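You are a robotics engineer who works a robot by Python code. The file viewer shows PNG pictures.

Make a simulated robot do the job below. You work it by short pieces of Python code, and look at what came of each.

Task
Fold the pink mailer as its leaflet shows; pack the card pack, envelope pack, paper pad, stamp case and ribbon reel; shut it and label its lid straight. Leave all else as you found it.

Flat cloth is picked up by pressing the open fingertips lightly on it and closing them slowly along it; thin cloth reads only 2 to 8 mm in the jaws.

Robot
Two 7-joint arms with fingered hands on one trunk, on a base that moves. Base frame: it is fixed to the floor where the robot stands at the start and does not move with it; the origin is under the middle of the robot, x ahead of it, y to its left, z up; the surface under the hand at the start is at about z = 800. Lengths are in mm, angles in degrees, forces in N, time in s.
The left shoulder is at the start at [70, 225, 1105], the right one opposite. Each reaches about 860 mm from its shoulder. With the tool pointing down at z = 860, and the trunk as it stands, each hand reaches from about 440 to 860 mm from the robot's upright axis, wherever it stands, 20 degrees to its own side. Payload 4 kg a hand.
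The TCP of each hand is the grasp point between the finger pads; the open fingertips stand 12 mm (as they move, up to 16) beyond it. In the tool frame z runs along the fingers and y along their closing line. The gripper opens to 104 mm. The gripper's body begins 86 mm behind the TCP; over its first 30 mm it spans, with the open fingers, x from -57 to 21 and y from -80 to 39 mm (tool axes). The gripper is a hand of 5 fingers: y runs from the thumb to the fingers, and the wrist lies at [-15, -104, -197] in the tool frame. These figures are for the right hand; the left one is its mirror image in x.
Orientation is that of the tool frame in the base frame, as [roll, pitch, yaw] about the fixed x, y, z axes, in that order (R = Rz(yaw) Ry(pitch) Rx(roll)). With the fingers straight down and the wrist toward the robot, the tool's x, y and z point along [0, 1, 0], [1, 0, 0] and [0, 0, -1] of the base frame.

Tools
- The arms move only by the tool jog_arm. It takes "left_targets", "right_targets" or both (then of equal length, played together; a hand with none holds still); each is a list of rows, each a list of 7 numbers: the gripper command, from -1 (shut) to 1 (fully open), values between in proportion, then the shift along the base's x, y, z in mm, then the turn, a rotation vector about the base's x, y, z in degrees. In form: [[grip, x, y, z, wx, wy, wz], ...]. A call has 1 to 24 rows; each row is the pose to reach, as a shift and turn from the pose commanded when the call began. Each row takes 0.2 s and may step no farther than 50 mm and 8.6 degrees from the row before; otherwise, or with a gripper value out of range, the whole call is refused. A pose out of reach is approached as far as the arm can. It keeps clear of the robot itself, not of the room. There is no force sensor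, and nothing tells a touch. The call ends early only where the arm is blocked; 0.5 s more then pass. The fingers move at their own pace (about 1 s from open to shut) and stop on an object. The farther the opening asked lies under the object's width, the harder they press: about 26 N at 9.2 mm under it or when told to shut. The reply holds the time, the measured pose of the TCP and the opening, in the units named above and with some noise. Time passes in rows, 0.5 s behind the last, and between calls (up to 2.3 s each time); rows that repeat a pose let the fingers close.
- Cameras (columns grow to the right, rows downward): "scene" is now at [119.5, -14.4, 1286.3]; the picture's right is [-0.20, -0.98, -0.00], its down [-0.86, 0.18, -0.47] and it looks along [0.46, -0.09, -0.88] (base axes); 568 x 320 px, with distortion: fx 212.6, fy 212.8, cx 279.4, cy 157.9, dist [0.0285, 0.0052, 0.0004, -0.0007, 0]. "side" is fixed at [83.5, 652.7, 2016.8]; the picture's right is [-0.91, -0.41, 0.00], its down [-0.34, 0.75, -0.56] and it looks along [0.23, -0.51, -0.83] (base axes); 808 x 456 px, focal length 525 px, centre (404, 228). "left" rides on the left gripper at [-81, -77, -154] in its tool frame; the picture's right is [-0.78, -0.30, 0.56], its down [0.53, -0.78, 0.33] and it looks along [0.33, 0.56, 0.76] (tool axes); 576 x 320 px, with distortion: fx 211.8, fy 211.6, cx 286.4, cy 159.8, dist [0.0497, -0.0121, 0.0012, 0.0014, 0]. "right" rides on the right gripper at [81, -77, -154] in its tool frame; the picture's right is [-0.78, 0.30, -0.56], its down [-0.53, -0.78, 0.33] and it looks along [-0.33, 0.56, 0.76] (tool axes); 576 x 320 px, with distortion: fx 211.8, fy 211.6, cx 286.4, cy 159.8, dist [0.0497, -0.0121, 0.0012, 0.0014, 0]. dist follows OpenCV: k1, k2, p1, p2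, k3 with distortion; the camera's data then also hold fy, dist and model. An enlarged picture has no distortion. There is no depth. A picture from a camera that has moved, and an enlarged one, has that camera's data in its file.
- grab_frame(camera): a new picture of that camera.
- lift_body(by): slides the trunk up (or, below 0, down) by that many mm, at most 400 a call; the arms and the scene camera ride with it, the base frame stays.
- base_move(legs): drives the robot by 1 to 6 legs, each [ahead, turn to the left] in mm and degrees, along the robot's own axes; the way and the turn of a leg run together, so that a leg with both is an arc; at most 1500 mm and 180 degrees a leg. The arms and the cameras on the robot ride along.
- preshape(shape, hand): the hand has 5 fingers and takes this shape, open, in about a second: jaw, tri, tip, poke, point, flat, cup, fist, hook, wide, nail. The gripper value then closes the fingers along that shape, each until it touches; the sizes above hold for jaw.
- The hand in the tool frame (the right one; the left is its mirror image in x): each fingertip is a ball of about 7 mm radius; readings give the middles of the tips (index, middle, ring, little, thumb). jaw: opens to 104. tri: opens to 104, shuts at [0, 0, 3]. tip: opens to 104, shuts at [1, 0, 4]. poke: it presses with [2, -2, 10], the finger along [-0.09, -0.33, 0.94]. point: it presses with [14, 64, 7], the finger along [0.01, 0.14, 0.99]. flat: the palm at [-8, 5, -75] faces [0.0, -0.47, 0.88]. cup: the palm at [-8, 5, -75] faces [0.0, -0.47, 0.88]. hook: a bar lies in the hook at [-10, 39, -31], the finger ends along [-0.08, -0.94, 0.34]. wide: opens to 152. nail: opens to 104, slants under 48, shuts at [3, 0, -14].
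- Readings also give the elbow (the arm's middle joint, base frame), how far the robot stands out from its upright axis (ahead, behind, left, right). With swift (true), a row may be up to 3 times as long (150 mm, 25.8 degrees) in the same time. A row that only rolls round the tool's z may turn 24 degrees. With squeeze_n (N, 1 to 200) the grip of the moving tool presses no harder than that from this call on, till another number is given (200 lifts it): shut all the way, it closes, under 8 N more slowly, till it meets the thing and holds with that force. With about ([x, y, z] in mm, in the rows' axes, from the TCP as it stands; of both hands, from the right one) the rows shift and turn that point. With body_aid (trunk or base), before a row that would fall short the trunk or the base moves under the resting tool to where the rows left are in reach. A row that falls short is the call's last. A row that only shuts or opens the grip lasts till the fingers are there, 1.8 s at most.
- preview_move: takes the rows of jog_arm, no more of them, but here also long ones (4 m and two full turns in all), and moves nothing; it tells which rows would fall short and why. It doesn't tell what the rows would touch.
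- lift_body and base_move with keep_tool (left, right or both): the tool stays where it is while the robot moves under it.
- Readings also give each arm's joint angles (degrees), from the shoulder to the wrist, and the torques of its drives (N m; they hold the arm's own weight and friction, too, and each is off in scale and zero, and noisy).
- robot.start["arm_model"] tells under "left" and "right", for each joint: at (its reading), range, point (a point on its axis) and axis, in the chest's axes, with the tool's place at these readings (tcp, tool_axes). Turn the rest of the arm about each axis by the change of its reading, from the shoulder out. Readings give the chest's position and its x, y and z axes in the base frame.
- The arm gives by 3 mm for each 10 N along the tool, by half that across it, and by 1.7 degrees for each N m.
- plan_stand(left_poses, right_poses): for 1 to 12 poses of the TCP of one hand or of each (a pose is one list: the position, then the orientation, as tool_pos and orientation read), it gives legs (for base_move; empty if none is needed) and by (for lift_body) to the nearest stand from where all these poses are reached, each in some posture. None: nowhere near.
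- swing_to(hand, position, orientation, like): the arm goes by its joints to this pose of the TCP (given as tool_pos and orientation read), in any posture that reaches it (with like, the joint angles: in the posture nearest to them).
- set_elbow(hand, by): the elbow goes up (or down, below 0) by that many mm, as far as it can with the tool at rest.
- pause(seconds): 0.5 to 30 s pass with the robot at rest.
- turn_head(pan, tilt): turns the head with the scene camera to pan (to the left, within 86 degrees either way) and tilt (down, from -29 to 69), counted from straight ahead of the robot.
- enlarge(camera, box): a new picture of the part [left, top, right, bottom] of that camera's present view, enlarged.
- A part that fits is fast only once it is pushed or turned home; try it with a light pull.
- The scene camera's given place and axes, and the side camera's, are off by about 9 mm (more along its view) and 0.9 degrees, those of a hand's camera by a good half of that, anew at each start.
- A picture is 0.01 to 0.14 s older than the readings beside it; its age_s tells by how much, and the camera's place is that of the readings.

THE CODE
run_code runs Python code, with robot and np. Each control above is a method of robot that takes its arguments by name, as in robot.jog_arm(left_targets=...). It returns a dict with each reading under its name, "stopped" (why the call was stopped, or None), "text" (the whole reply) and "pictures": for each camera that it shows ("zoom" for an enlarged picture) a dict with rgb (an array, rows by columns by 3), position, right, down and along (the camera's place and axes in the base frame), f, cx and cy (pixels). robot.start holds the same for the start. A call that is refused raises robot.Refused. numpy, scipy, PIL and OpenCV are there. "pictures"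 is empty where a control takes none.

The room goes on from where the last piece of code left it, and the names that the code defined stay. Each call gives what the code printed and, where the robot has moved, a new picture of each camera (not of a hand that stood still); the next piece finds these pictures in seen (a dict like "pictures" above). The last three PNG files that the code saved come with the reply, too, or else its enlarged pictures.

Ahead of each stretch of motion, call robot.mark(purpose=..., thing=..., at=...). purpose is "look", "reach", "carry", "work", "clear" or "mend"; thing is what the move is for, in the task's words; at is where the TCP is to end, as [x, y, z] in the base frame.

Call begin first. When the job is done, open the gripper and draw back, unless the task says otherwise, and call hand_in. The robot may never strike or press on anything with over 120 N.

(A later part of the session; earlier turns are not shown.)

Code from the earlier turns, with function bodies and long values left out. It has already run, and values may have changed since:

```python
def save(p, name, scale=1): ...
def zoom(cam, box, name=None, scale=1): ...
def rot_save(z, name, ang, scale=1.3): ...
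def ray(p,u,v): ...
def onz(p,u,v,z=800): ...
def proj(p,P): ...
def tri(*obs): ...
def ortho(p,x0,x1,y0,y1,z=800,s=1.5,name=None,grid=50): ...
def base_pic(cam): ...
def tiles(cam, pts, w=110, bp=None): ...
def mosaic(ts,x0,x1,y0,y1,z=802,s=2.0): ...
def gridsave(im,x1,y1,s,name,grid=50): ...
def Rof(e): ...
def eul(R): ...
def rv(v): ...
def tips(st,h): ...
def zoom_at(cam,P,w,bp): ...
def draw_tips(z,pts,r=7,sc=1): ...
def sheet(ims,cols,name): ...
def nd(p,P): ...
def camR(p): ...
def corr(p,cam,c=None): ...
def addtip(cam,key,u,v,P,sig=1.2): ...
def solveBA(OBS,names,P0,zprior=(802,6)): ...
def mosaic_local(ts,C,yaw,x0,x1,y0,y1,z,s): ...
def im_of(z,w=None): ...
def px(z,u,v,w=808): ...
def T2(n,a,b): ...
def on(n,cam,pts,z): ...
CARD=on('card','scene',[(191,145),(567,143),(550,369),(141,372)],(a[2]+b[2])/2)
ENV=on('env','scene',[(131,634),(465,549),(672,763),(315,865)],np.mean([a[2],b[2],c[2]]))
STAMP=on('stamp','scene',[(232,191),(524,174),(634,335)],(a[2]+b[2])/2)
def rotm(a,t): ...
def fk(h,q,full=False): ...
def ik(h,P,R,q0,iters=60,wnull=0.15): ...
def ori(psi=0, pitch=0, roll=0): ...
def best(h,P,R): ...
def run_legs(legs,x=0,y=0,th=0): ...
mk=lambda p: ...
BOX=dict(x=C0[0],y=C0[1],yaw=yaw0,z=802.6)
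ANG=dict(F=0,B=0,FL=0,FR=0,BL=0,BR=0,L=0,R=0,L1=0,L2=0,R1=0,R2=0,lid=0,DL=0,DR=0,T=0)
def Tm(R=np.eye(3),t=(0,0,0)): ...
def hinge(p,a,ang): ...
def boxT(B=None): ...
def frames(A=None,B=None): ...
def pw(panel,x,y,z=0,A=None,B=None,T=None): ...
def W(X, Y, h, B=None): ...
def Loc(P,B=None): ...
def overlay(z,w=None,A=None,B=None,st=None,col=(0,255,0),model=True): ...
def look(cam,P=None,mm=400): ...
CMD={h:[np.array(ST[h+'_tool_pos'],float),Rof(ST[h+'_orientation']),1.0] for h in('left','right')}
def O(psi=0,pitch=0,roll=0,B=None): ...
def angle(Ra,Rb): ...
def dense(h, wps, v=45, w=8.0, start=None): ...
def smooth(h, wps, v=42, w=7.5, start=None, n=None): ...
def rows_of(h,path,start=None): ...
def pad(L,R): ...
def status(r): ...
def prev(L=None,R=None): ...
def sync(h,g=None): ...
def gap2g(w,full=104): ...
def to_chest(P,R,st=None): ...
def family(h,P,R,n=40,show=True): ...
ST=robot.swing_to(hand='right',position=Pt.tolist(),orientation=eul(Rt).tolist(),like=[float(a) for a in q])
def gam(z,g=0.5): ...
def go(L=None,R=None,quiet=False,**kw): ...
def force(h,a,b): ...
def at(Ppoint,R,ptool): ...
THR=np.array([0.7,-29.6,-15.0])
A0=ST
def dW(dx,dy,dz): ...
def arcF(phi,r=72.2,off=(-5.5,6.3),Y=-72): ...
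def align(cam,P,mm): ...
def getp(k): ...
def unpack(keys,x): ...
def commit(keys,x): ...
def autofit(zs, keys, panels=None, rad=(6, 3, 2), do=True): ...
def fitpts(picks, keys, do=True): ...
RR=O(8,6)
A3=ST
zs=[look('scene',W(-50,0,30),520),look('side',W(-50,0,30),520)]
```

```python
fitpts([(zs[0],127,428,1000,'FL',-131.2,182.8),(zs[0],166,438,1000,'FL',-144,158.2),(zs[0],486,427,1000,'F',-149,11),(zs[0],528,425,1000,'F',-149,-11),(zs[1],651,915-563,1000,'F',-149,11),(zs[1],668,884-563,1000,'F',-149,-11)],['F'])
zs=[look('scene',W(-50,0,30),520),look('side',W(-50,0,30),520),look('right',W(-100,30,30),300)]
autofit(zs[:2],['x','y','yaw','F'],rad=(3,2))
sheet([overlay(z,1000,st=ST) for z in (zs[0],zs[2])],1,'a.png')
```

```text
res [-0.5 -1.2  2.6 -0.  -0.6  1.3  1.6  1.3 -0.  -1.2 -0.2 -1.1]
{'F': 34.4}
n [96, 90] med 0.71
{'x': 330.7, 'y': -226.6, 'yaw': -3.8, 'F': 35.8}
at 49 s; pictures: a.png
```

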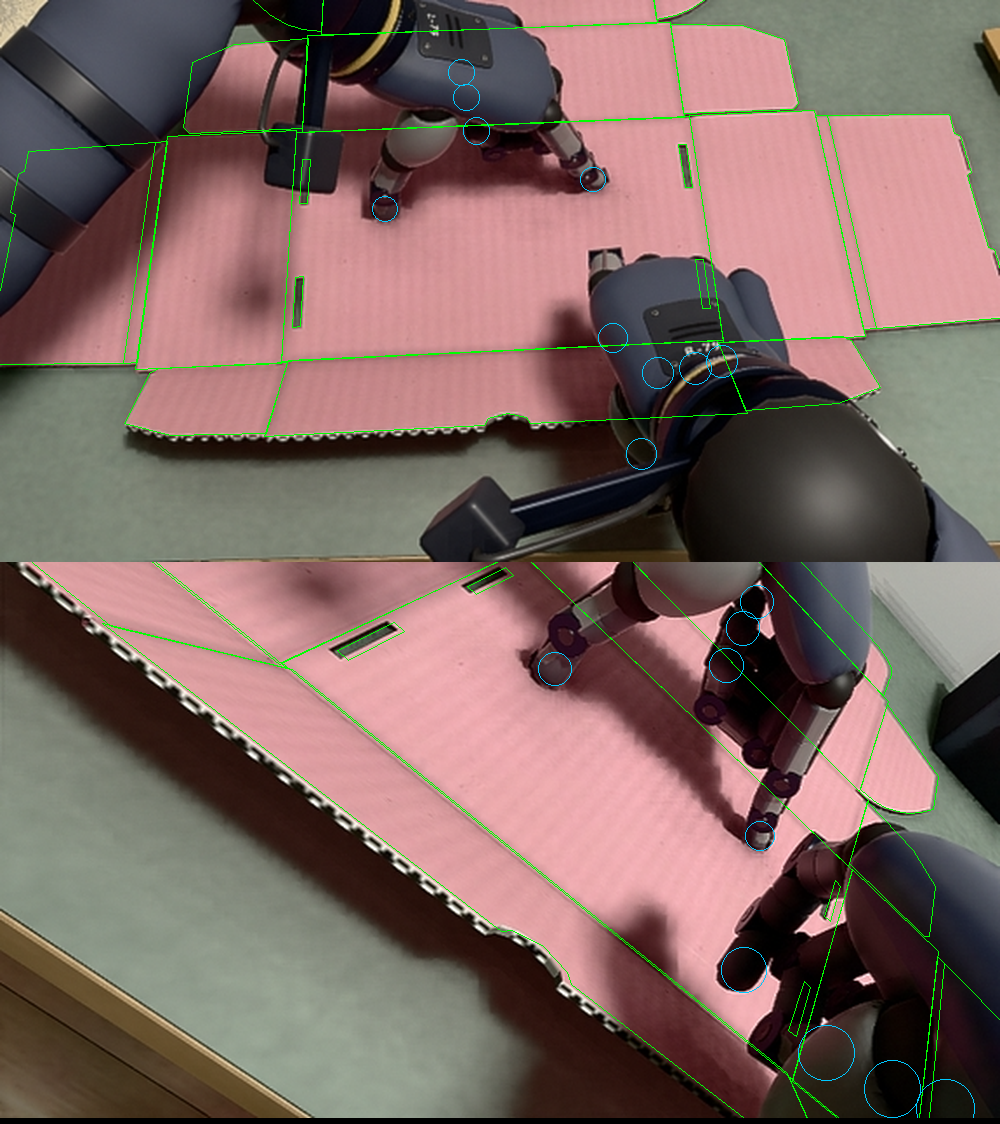

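```python
def pushF(phi,r=63,Y=-85,off=8.5):
    p=np.radians(phi); return W(-74.3-r*np.cos(p)-off*np.sin(p),Y,1.0+r*np.sin(p)-off*np.cos(p))
RL=O(-85); RR=O(8,6)
robot.mark(purpose='work',thing='pink mailer front wall',at=at(pushF(122),RR,THR).tolist())
pL=smooth('left',[(W(22,8,22),None,None),(W(22,42,22),RL,None),(W(22,45,4),RL,None)],v=16)
pR=smooth('right',[(at(W(-150,-78,28),RR,THR),RR,None),(at(pushF(31,63),RR,THR),RR,None)],v=14)
go(pL,pR,quiet=True); A4=ST
go(None,dense('right',[(at(pushF(f),RR,THR),RR,None) for f in (42,54,66,78,90,101,112,122,122)]))
print(force('right',A4,ST))
ANG['F']=122
z1=look('side',W(-50,0,30),520); z1r=look('right',W(-40,30,50),300); i1=overlay(z1,800,st=ST); i2=overlay(z1r,800,st=ST)
go(None,dense('right',[(at(pushF(f),RR,THR),RR,None) for f in (110,98,86,74)]))
ANG['F']=87
zs=[look('scene',W(-50,0,30),520),look('side',W(-50,0,30),520)]
sheet([i1,i2]+[overlay(z,800,st=ST) for z in zs],2,'a.png')
```

```text
left loc [21.9 46.6 10.7] err [-0.1  1.6  6.7] dang 0.4 gap 98.8 nail q [36, 22, -40, 90, 64, -78, -44] elb [-213.  339.  142.]
   index [ 26.2 -12.5   8.8] middle [30.  51.7 57.5] thumb [ 18.1 104.9   8.7]
right loc [-17.8 -80.8  49.6] err [-0.5  0.6  2.5] dang 0.3 gap 43.8 nail q [14, 16, -36, 123, 1, -87, 31] elb [-332. -300.   79.]
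   index [  8.8 -75.   66.5] middle [-24.8 -90.8  96. ] thumb [-48.5 -83.2  61.2]
t 52.8 chest [-156.3, -180.9, 1186.9] stopped None
(array([-2.93,  0.16, -1.24]), array([ 4.27, -0.3 ,  0.94, -0.39, -0.22,  0.28, -0.02]))
left loc [22.7 46.6  9.5] err [0.7 1.6 5.5] dang 0.4 gap 87.7 nail q [36, 22, -40, 90, 64, -78, -44] elb [-211.  337.  143.]
   index [ 26.8 -12.4   7.6] middle [30.9 51.7 56.2] thumb [ 17.4 106.7  10.1]
right loc [-68.4 -81.2  47.6] err [0.6 0.2 0.2] dang 0.2 gap 43.8 nail q [8, 19, -38, 131, -3, -89, 34] elb [-370. -310.   76.]
   index [-41.8 -75.4  64.5] middle [-75.3 -91.2  94. ] thumb [-99.5 -84.3  59.2]
t 54.1 chest [-154.6, -180.6, 1187.8] stopped None
at 55 s; pictures: scene, right, left, side, a.png
```

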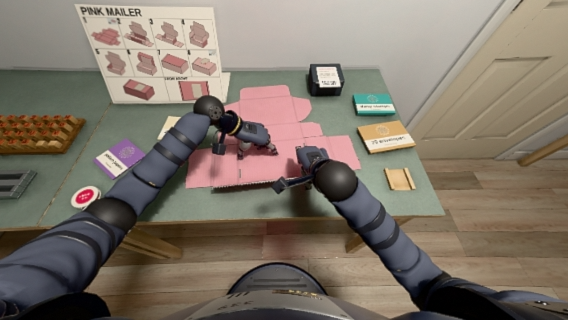

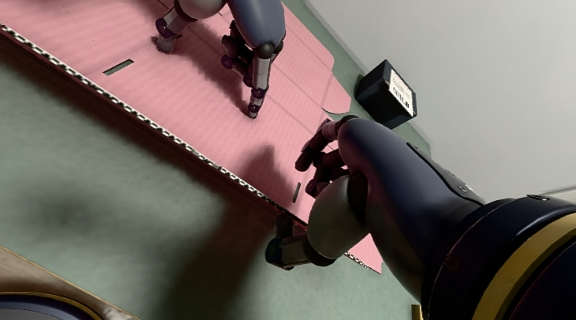

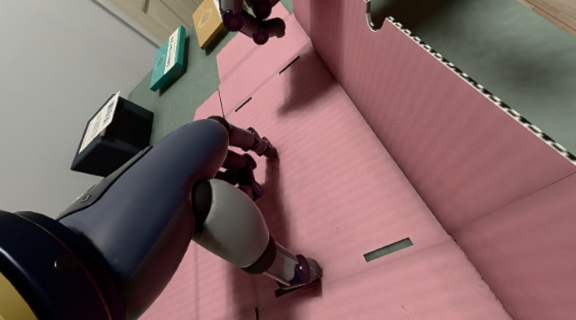

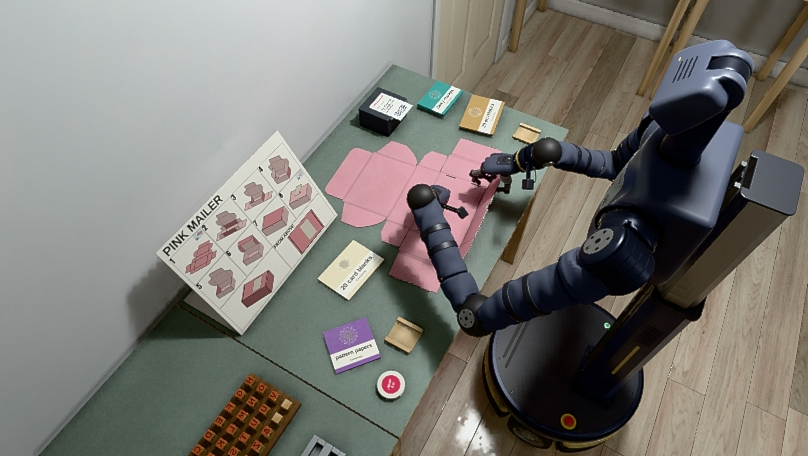

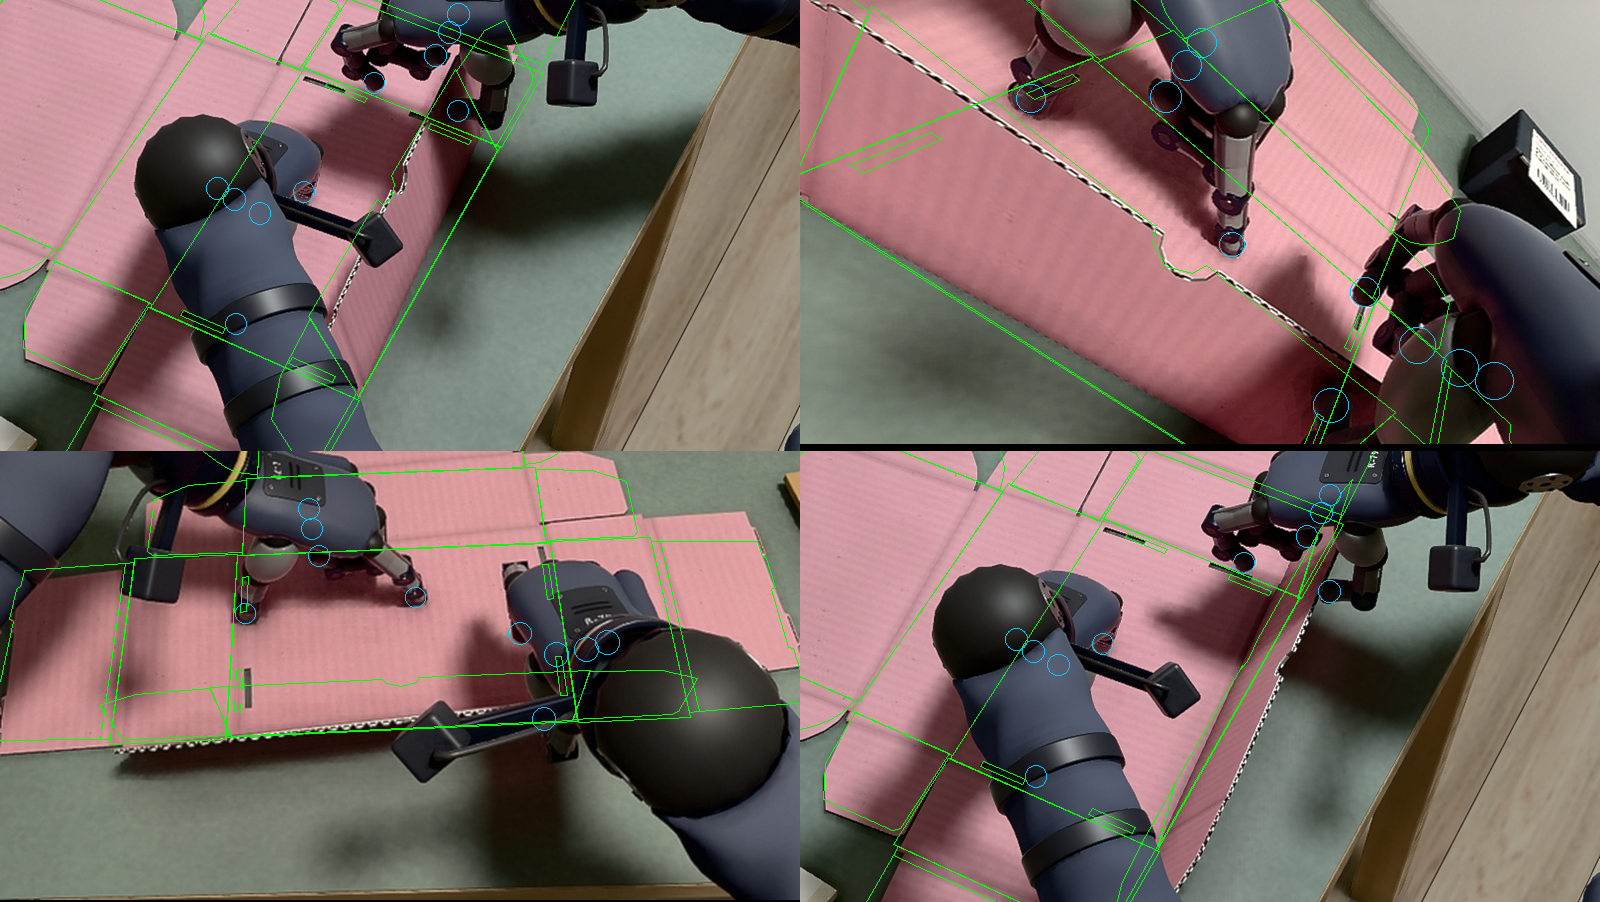

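```python
zs=[look('scene',W(30,0,0),760),look('side',W(30,0,0),800)]
BOX['yaw']+=4; BOX['x']+=4; BOX['y']-=1; ANG['F']=62
autofit(zs,['x','y','yaw'],panels=['L','L2','R','R2','BL','BR','DL','DR','T'],rad=(12,8,4,2))
autofit(zs,['x','y','yaw','F'],rad=(5,3,2))
sheet([overlay(z,1100,st=ST) for z in zs],1,'a.png')
print(Loc(tips(ST,'right')[4]))
fitpts([(z1r,1157-800,229,800,'F',-149,11),(z1r,1213-800,271,800,'F',-149,-11),(z1,402,193,800,'F',-149,11),(z1,409,164,800,'F',-149,-11)],['F'],do=False)
```

```text
n [104, 170] med 0.42
{'x': 341.2, 'y': -230.8, 'yaw': 0.3}
n [114, 203] med 0.39
{'x': 341.1, 'y': -230.8, 'yaw': 0.3, 'F': 61.8}
[-115.66  -72.79   59.25]
res [ 2.5  5.2  2.2  3.8 -2.7 -2.5  0.4  0.2]
at 58 s; pictures: a.png
```

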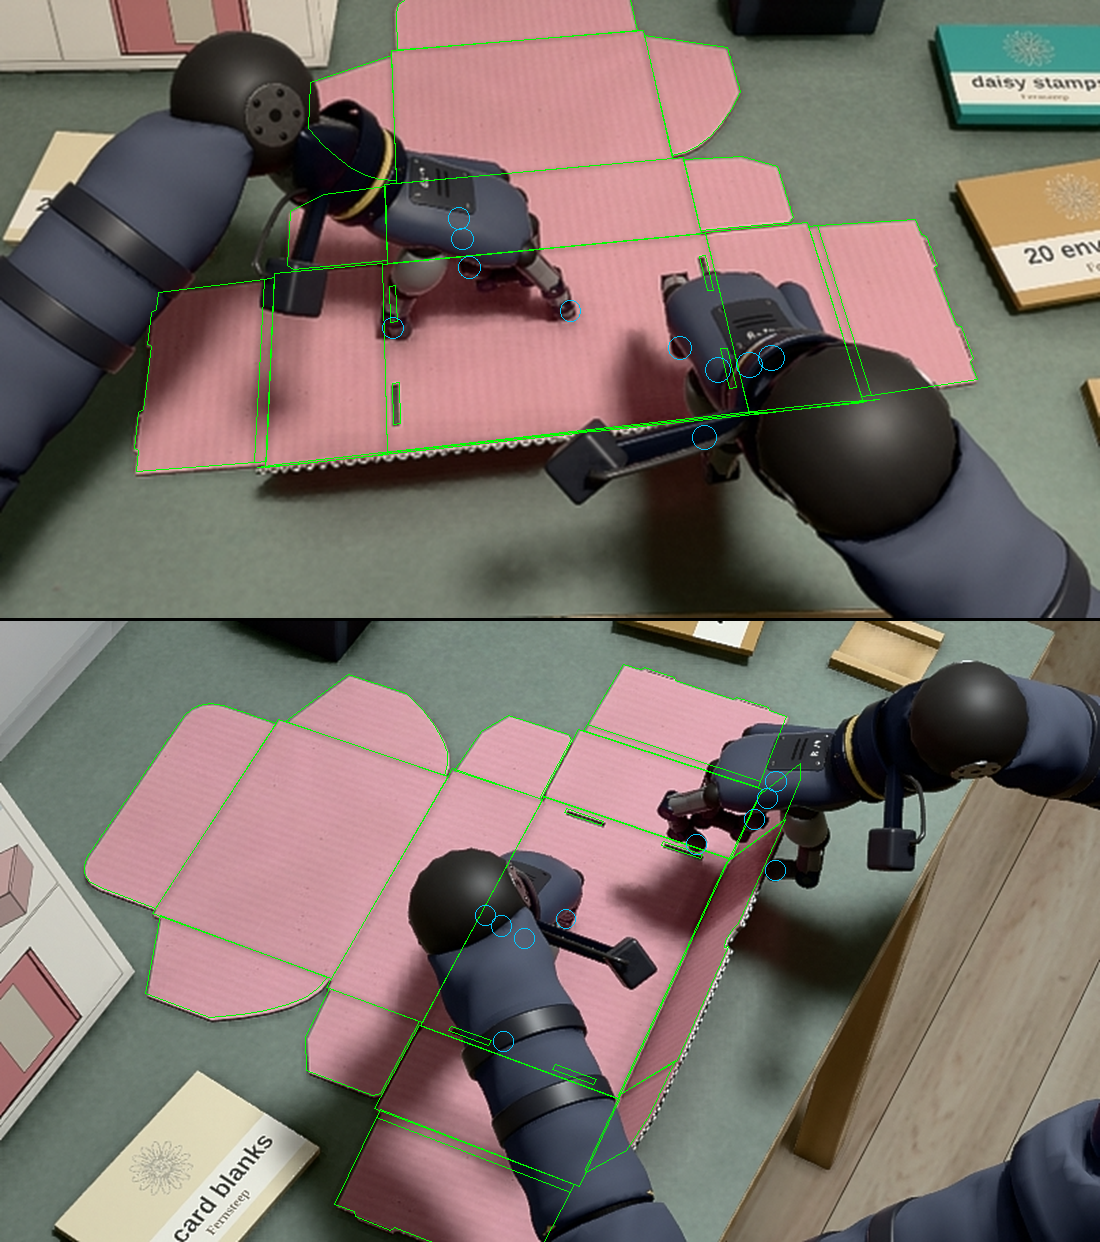

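```python
RR=O(5,6)
go(None,dense('right',[(at(pushF(43,64,Y=-66),RR,THR),RR,None,3)]))
ANG['F']=54
zs=[look('scene',W(-60,0,20),560),look('side',W(-60,0,20),560)]
autofit(zs,['F'],panels=['F','FL','FR'],rad=(6,4,2))
sheet([overlay(z,1100,st=ST) for z in zs],1,'a.png')
```

```text
left loc [15.2 47.3 11.5] err [ 0.5 -0.2  7.5] dang 0.8 gap 86.8 nail q [35, 22, -40, 90, 65, -77, -44] elb [-195.  358.  144.]
   index [15.7 -4.3  7.7] middle [23.7 52.4 58.2] thumb [ 13.4 105.5   9.6]
right loc [-96.3 -64.5  26.2] err [-0.3 -0.5 -0.4] dang 0.1 gap 44.1 nail q [5, 20, -40, 130, -5, -85, 34] elb [-418. -286.   75.]
   index [-69.4 -60.   43.1] middle [-103.7  -74.1   72.6] thumb [-127.5  -66.    37.8]
t 60.7 chest [-156.6, -181.2, 1187.9] stopped None
n [6, 38] med 0.28
{'F': 52.9}
at 62 s; pictures: scene, right, side, a.png
```

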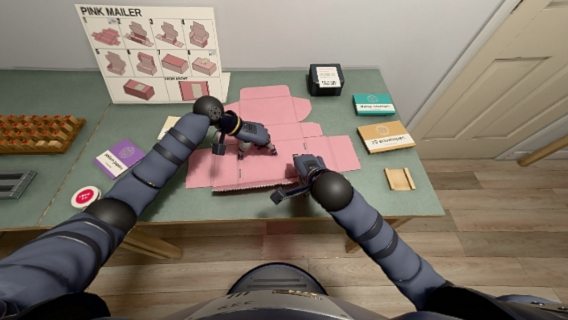

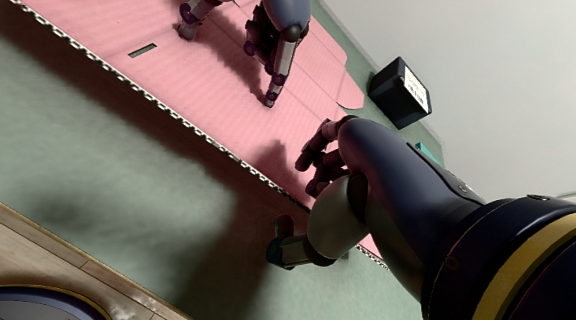

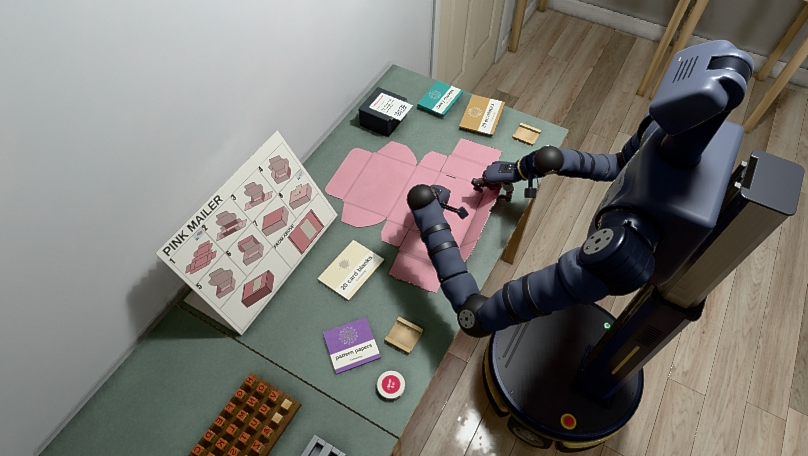

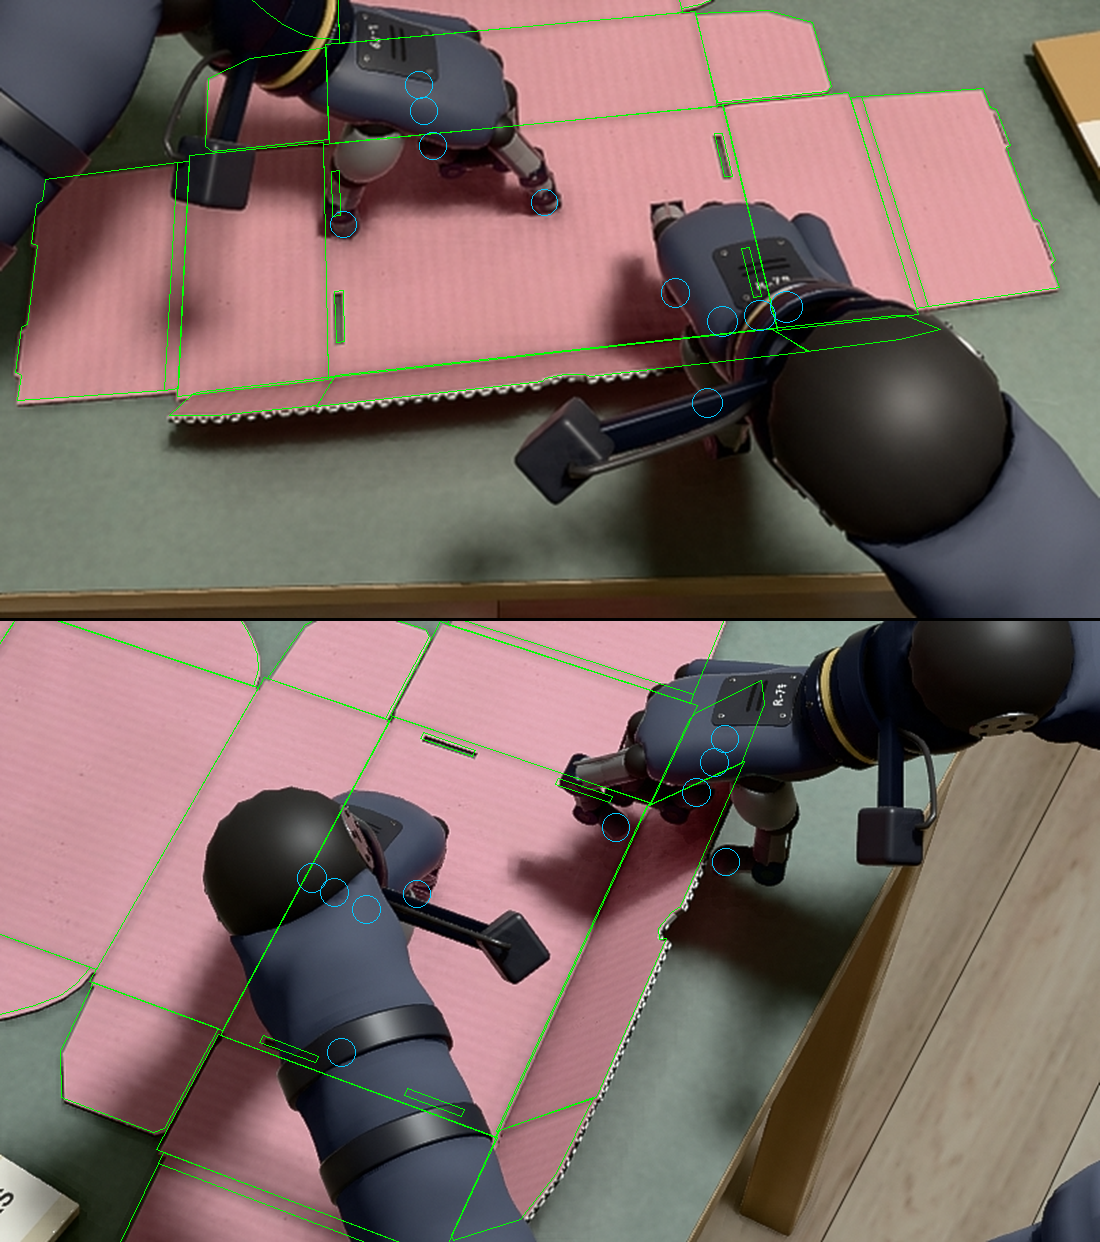

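```python
THR18=np.array([1.0,-16.5,-15.0]); RL=O(-88); RR=O(5,4)
robot.mark(purpose='work',thing='pink mailer front wall',at=at(pushF(170,60,Y=-48),RR,THR18).tolist())
pL=smooth('left',[(W(18,45,26),None,None),(W(92,0,26),RL,None),(W(94,-3,-1),RL,None)],v=22)
pR=dense('right',[(at(pushF(47,63,Y=-48),RR,THR18),RR,gap2g(18),5)])
r=prev(pL,pR)
if not any('short' in k for k in r):
    go(pL,pR); A4=ST; print(ST['right_fingertips'][4],force('left',A0,ST))
    go(None,dense('right',[(at(pushF(f,63,Y=-48),RR,THR18),RR,None) for f in (60,73,86,99,112,126,140)]))
    print(force('right',A4,ST))
    ANG['F']=138
    zs=[look('scene',W(0,0,20),700),look('side',W(0,0,20),700)]
    sheet([overlay(z,1000,st=ST) for z in zs],1,'a.png')
```

```text
every row is in reach
left fingertips at the last pose, as now bent (base frame): [[437.0, -285.0, 796.0], [444.0, -229.0, 847.0], [460.0, -225.0, 855.0], [472.0, -224.0, 862.0], [432.0, -175.0, 799.0]]
right fingertips at the last pose, as now bent (base frame): [[263.0, -275.0, 844.0], [229.0, -288.0, 875.0], [227.0, -305.0, 882.0], [227.0, -316.0, 889.0], [205.0, -281.0, 841.0]]
left loc [94.9 -6.1  8.8] err [ 0.9 -3.1  9.8] dang 0.6 gap 98.1 nail q [48, 9, -42, 63, 64, -74, -53] elb [-145.  282.  178.]
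   index [ 97.2 -64.2   7.3] middle [103.5  -1.1  55.5] thumb [92.2 56.1  7.1]
right loc [-105.1  -47.3   27.8] err [0.9 0.1 0.3] dang 0.3 gap 17.5 nail q [5, 17, -42, 130, -7, -88, 34] elb [-416. -266.   71.]
   index [-90.3 -43.8  43. ] middle [-111.   -56.9   74.4] thumb [-123.  -46.   41.]
t 64.3 chest [-156.8, -178.9, 1188.0] stopped None
[2.9, -16.7, -14.5] (array([-1.16,  1.39, 13.29]), array([-3.3 , -0.29, -4.73, -4.34, -1.36, -0.57, -0.25]))
left loc [93.8 -5.4  9.5] err [-0.2 -2.4 10.5] dang 0.4 gap 90.6 nail q [48, 9, -42, 63, 64, -74, -53] elb [-145.  280.  180.]
   index [ 96.6 -66.    7.5] middle [102.3  -0.9  56.3] thumb [92.6 55.1  8.9]
right loc [-16.5 -47.5  36.3] err [-2.5 -0.1  2.1] dang 0.2 gap 19.5 nail q [17, 12, -38, 116, 1, -86, 30] elb [-345. -245.   83.]
   index [ -1.7 -44.1  51.4] middle [-22.2 -57.2  82.9] thumb [-36.3 -47.7  49.4]
t 66.2 chest [-158.4, -180.0, 1187.9] stopped None
(array([-9.67, -0.56,  3.31]), array([ 4.42,  0.24,  1.24, -2.05, -0.68,  0.94,  0.06]))
at 67 s; pictures: scene, right, left, side, a.png
```

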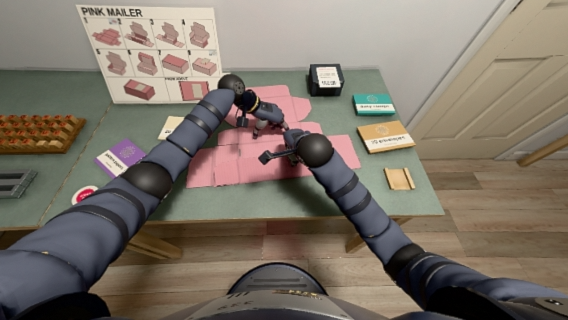

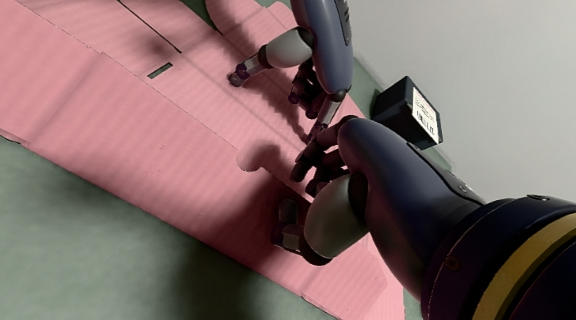

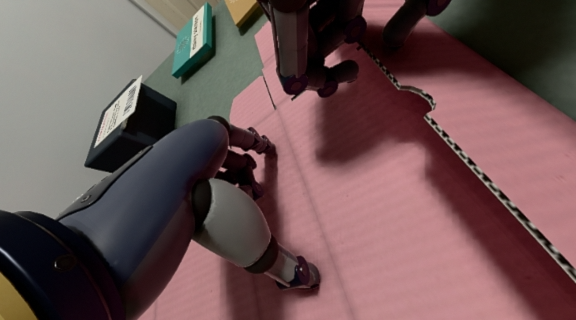

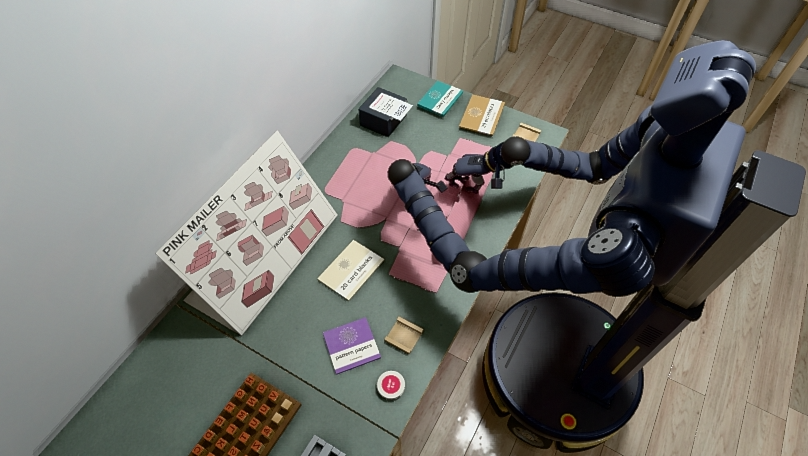

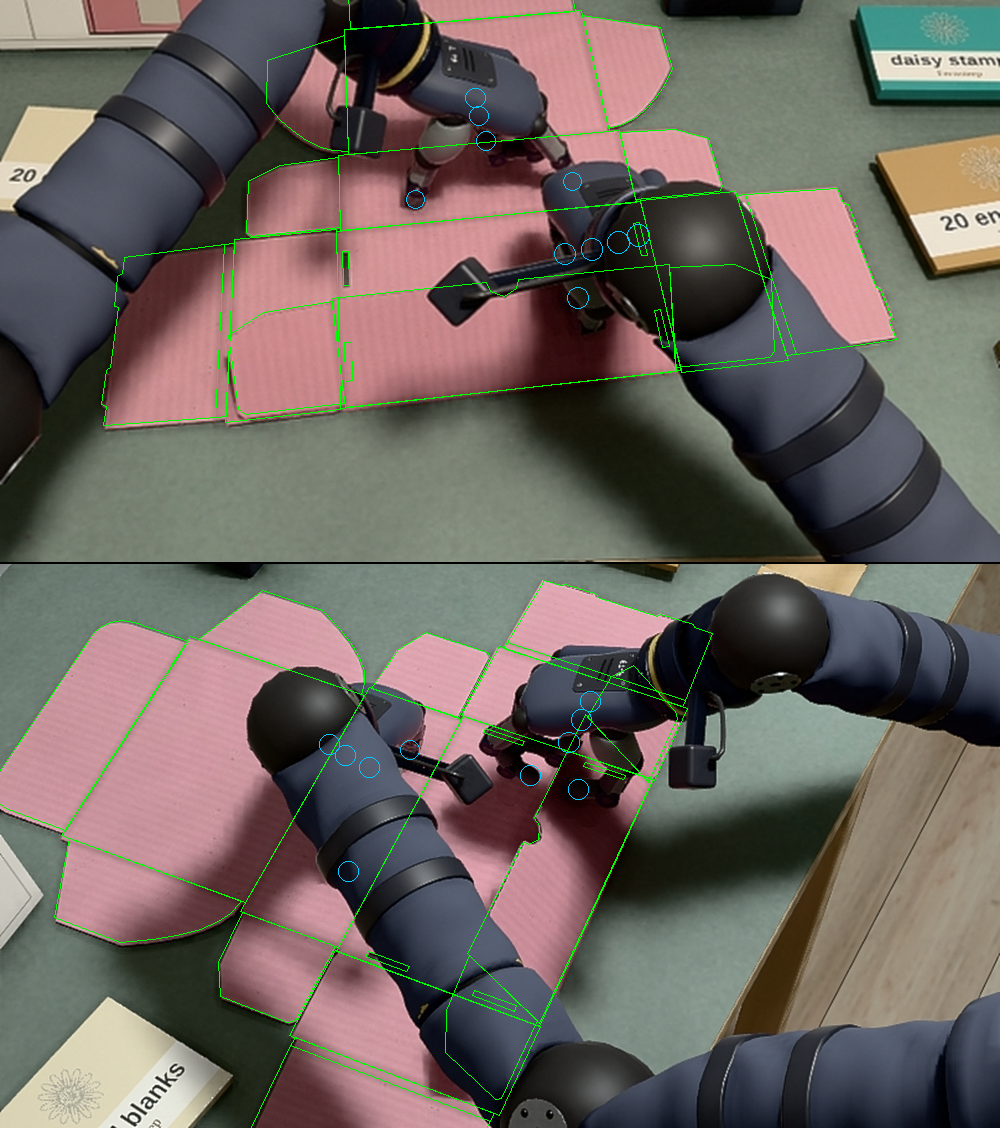

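```python
A5=ST
go(None,dense('right',[(at(pushF(f,62,Y=-48),RR,THR18),RR,None) for f in (149,158)]),quiet=True)
f=force('right',A5,ST); print(f, Loc(ST['right_tool_pos'])-Loc(CMD['right'][0]))
if abs(f[0][2])<6:
    go(None,dense('right',[(at(pushF(f,62,Y=-48),RR,THR18),RR,None) for f in (167,175)]))
    print(force('right',A5,ST))
ANG['F']=172
zs=[look('scene',W(0,0,20),500),look('left',W(-20,20,10),260)]
i1=[overlay(z,800,st=ST) for z in zs]
sheet(i1,2,'a.png')
```

```text
(array([-9.03, -1.9 , 13.85]), array([-2.07,  1.58, -0.56, -5.27,  0.09, -0.01,  0.  ])) [-5.41  1.09 10.51]
at 71 s; pictures: scene, right, side, a.png
```

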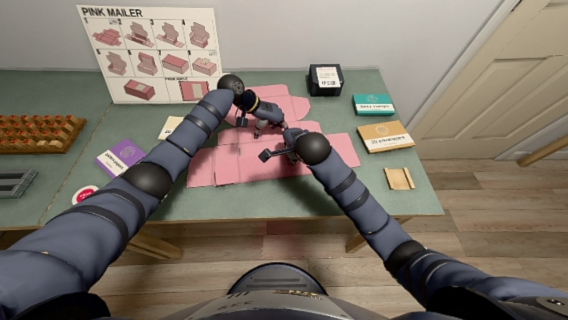

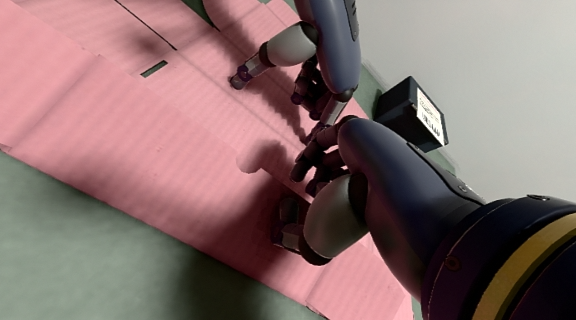

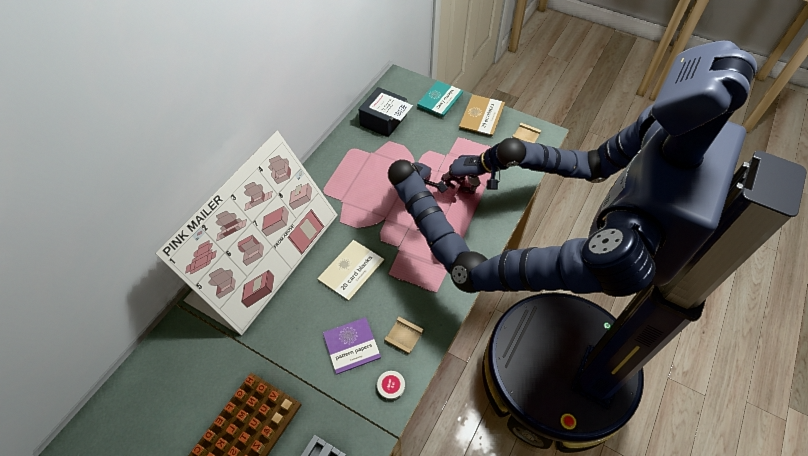

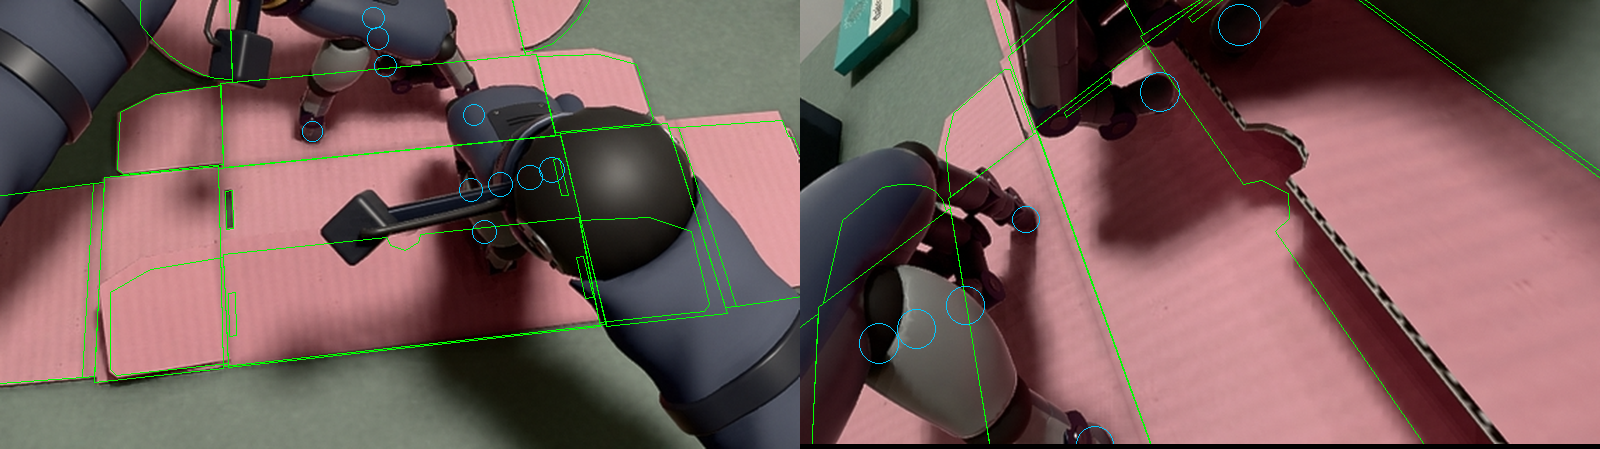

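```python
print(Loc(tips(ST,'right')[4]))
go(None,dense('right',[(at(pushF(f,64,Y=-48),RR,THR18),RR,None) for f in (140,122,104,86,70,60)]))
ANG['F']=73
zs=[look('scene',W(0,0,20),700),look('side',W(0,0,20),700)]
autofit(zs,['x','y','yaw','F'],rad=(6,4,2))
zs.append(look('left',W(-80,60,40),300))
sheet([overlay(z,900,st=ST) for z in zs],2,'a.png')
```

```text
[-25.53 -46.07  44.95]
left loc [94.  -7.3 10.2] err [ 0.  -4.3 11.2] dang 0.9 gap 88.1 nail q [48, 9, -41, 64, 65, -74, -53] elb [-144.  280.  176.]
   index [ 95.7 -59.4   7.5] middle [102.4  -2.   56.9] thumb [91.  50.9  8.3]
right loc [-97.1 -45.7  37.4] err [-0.9  1.8 -1. ] dang 0.4 gap 18.1 nail q [8, 16, -42, 130, -5, -90, 34] elb [-402. -261.   68.]
   index [-82.4 -42.2  52.6] middle [-103.1  -55.2   84. ] thumb [-115.3  -44.7   51.6]
t 75.4 chest [-157.1, -180.1, 1188.2] stopped None
n [106, 158] med 0.4
{'x': 345.5, 'y': -232.3, 'yaw': 1.3, 'F': 63.7}
at 79 s; pictures: scene, right, side, a.png
```

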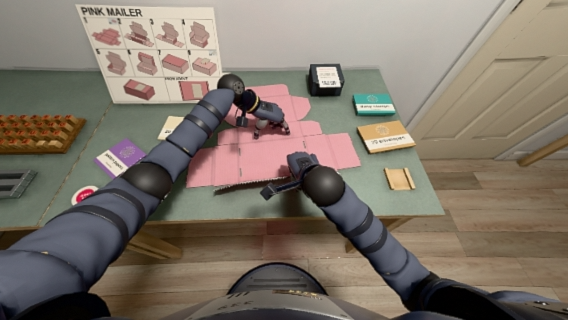

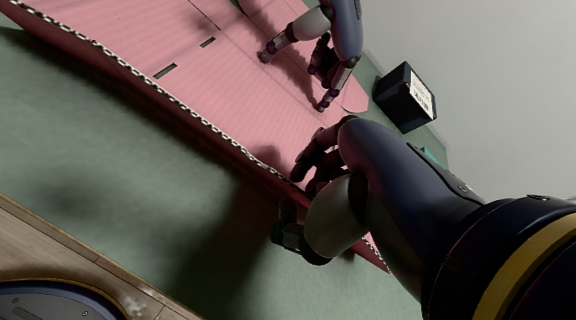

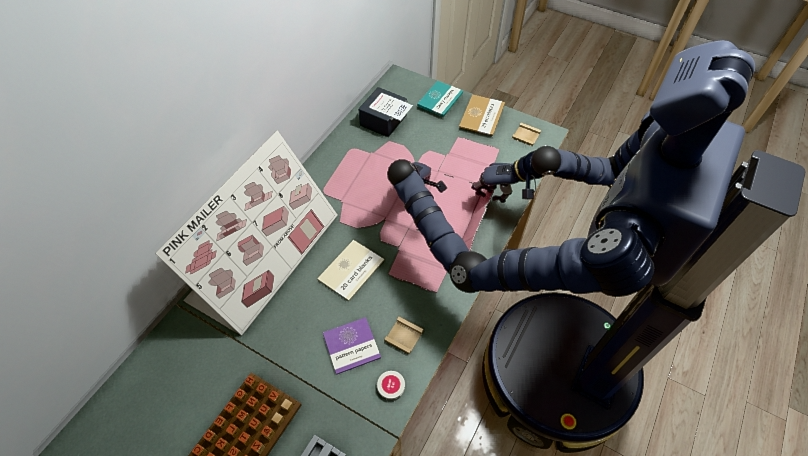

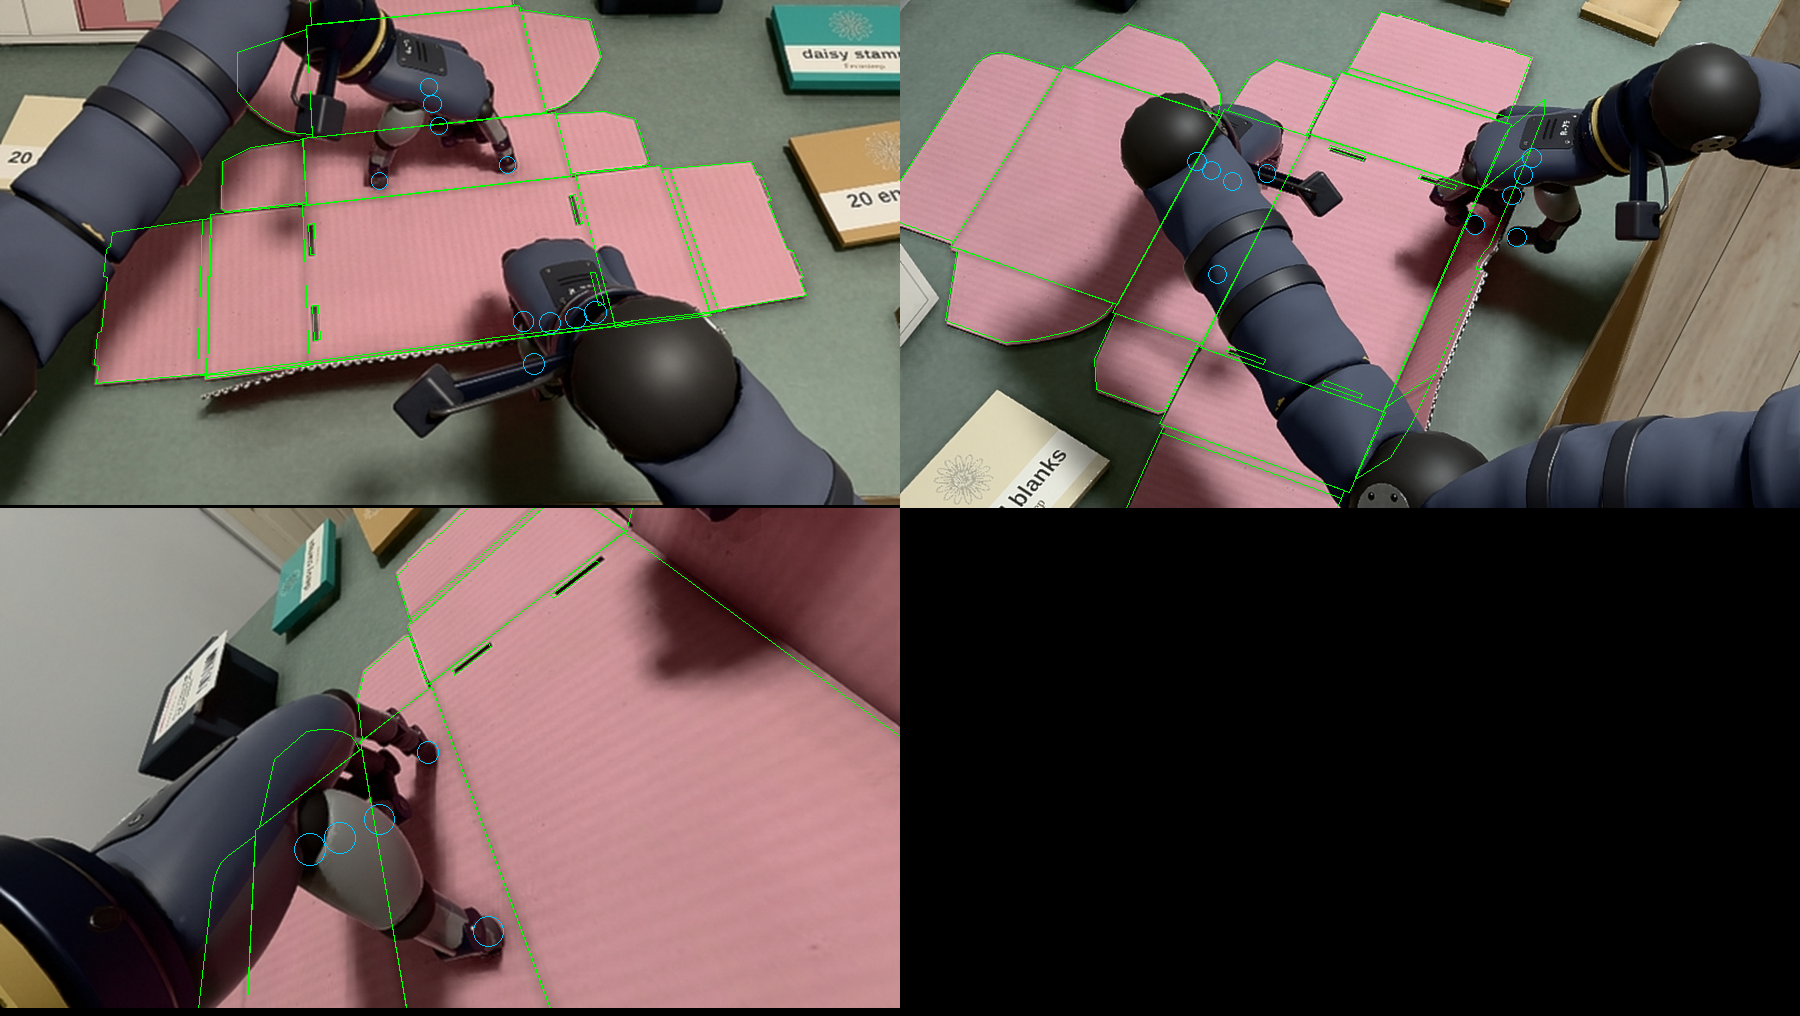

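```python
print('shoulders',[Loc(np.array(ST['chest position'])+np.array(ST['chest axes']).T@np.array([69.8,s*225,0])).round(0) for s in(1,-1)])
for n,P in (('card',CARD),('env',ENV),('stamp',STAMP)): print(n,[Loc(p).round(0).tolist() for p in P])
SG={'left':1,'right':-1}
def thumb_nail(h,gap): return np.array([-SG[h]*1.5,-(gap/2+7.5),-14.8])
def crook(h,hinge,r,a,X,pitch,gap,psi=90,dz=0):
    s=SG[h]; a_=np.radians(a); p=np.radians(pitch-6)
    o=5.5*np.cos(p)+6.3*np.sin(p); u=6.3*np.cos(p)-5.5*np.sin(p)
    R=O(-s*psi,pitch); return (at(W(X,s*(hinge+r*np.cos(a_)+o),1+r*np.sin(a_)+u+dz),R,thumb_nail(h,gap)),R,gap2g(gap))
G=24
pL=smooth('left',[(W(95,0,45),None,0.8),crook('left',113,76,0,106,5,G,dz=38),crook('left',113,76,0,106,5,G,dz=10)],v=35)
pR=smooth('right',[(CMD['right'][0]+dW(-6,0,60),None,None),(W(0,-130,115),O(50,5),None),crook('right',113,76,0,106,5,G,dz=45),crook('right',113,76,0,106,5,G,dz=10)])
print(len(pL),len(pR)); r=prev(pL,pR)
for h in SG:
    print(h); family(h,*crook(h,113,76,0,106,5,G)[:2],12)
print('left hold pose'); family('left',W(-22,113,65),O(20,9),25); family('left',W(80,108,55),O(20,-15),25);
```

```text
shoulders [array([-403.,  278.,  388.]), array([-461., -169.,  388.])]
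card [[232.0, 361.0, 6.0], [198.0, 215.0, 6.0], [95.0, 238.0, 6.0], [128.0, 384.0, 6.0]]
env [[78.0, -305.0, 17.0], [87.0, -464.0, 17.0], [-25.0, -470.0, 17.0], [-34.0, -311.0, 17.0]]
stamp [[238.0, -342.0, 23.0], [218.0, -476.0, 23.0], [120.0, -461.0, 23.0]]
8 15
every row is in reach
left fingertips at the last pose, as now bent (base frame): [[450.0, -108.0, 806.0], [458.0, -48.0, 852.0], [474.0, -44.0, 859.0], [486.0, -42.0, 866.0], [447.0, 1.0, 799.0]]
right fingertips at the last pose, as now bent (base frame): [[454.0, -389.0, 820.0], [465.0, -411.0, 851.0], [482.0, -415.0, 859.0], [493.0, -416.0, 866.0], [455.0, -422.0, 818.0]]
left
   [  41.   -5.   27.   64.   21. -106.  -94.] m 9 elb [ 298.  204. -238.]
   [  38.   18.  -13.   64. -117.   90.  104.] m 25 elb [ 279.  321. -237.]
   [ 41.  26. -30.  64.  78. -80. -73.] m 35 elb [ 282.  362. -214.]
   [ 50.  35. -53.  64. -84.  69. 108.] m 46 elb [ 292.  399. -171.]
   [  92.   30. -141.   64.    1.   42.   74.] m 6 elb [363. 379.  -5.]
right
   [  58.    0.   19.   27.   25.  -96. -106.] m 19 elb [ 361. -234. -156.]
   [ 60.  12. -35.  27.  78. -87. -98.] m 25 elb [ 360. -282. -148.]
   [ 64.  15. -56.  27. -81.  81.  82.] m 25 elb [ 364. -296. -133.]
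   [  80.   13. -138.   27.   -1.   70.   69.] m 9 elb [ 387. -288.  -69.]
left hold pose
   [ -0. -18. -22. 121. -47. -87.  30.] m 5 elb [  86.  117. -312.]
   [  -1.  -19.  -21.  121.  132.   86. -151.] m 4 elb [  84.  111. -310.]
   [  17.   10.  -42.  121.  155.  108. -122.] m 7 elb [ 178.  269. -309.]
   [  19.   12.  -44.  121.  -23. -109.   61.] m 6 elb [ 189.  282. -303.]
   [  62.   30.  -90.  121. -161.  111.  -70.] m 3 elb [ 330.  373. -140.]
   [  91.   23. -120.  121.   40.  -96.  136.] m 19 elb [381. 337.  -5.]
   [  30.  -20.    1.   91.  -31. -101.   23.] m 3 elb [ 242.  110. -258.]
   [  40.   12.  -36.   91.   14. -106.   60.] m 9 elb [ 292.  284. -238.]
   [  63.   28.  -73.   91. -135.   92.  -95.] m 23 elb [ 341.  364. -130.]
   [ 71.  29. -83.  91.  51. -87.  89.] m 28 elb [351. 370. -96.]
   [  97.   24. -121.   91.   72.  -65.  101.] m 26 elb [377. 346.  26.]
   [ 109.   14. -141.   91.  -94.   48.  -75.] m 6 elb [380. 294.  91.]
at 81 s; pictures: scene, side
```

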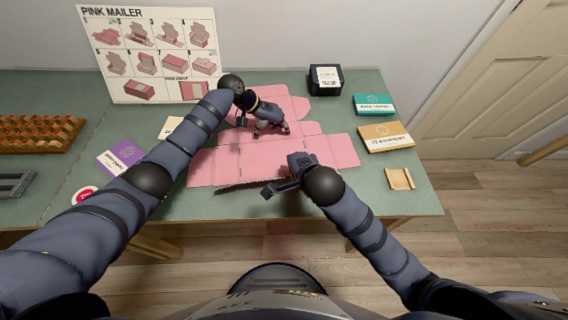

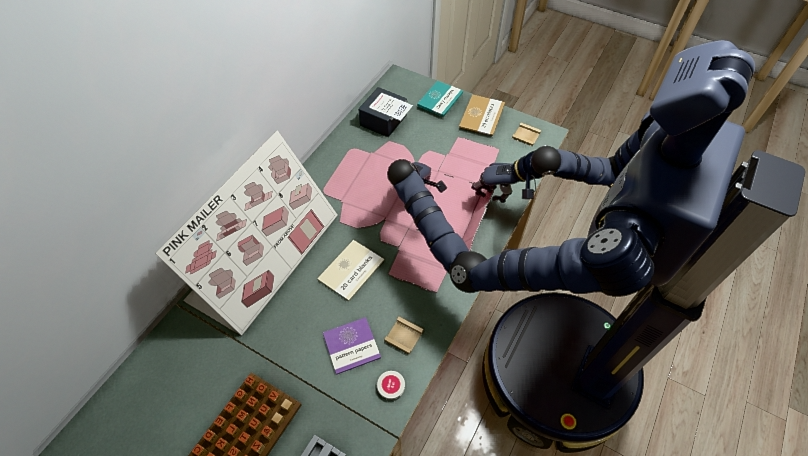

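```python
robot.mark(purpose='reach',thing='pink mailer back ears',at=pR[-1][0].tolist())
pL=smooth('left',[(W(95,0,45),None,0.8),crook('left',113,76,0,106,5,G,dz=38),crook('left',113,76,0,106,5,G,dz=10)],v=35,n=13)
go(pL,pR); A6=ST
print(ST['left_fingertips'],ST['right_fingertips'])
zs=[look('scene',W(0,0,20),700),look('side',W(0,0,20),700)]
ANG['FL']=-12; ANG['FR']=-12
autofit(zs,['x','y','yaw'],panels=['L','L2','R','R2','BL','BR','DL','DR','T'],rad=(4,2))
zs+=[look('left',tips(ST,'left')[4],160),look('right',tips(ST,'right')[4],160)]
sheet([overlay(z,900,st=ST) for z in zs],2,'a.png')
```

```text
left loc [106.6 176.    5.4] err [-0.9  2.3  1. ] dang 0.3 gap 24.6 nail q [41, 27, -30, 67, 78, -82, -71] elb [-177.  392.  175.]
   index [103.4 157.6  21.6] middle [115.6 184.4  52.3] thumb [104.8 196.6  18.9]
right loc [ 105.9 -173.9    5.5] err [-1.6 -0.2  1.1] dang 0.2 gap 23.3 nail q [58, 13, -31, 34, 74, -89, -94] elb [-185. -269.  228.]
   index [ 103.1 -155.4   21. ] middle [ 113.9 -180.8   52.7] thumb [ 104.1 -194.2   19. ]
t 85.6 chest [-154.4, -181.0, 1187.6] stopped None
[[-3.1, 19.7, -14.6], [9.1, -4.5, -47.4], [24.1, -6.8, -55.5], [36.6, -8.6, -62.2], [-1.8, -19.4, -15.2]] [[2.8, 19.7, -13.9], [-8.1, -2.9, -47.6], [-24.9, -6.4, -55.0], [-36.4, -8.3, -62.8], [1.8, -19.1, -15.2]]
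n [77, 119] med 0.31
{'x': 345.9, 'y': -232.3, 'yaw': 1.3}
at 86 s; pictures: scene, right, left, side, a.png
```

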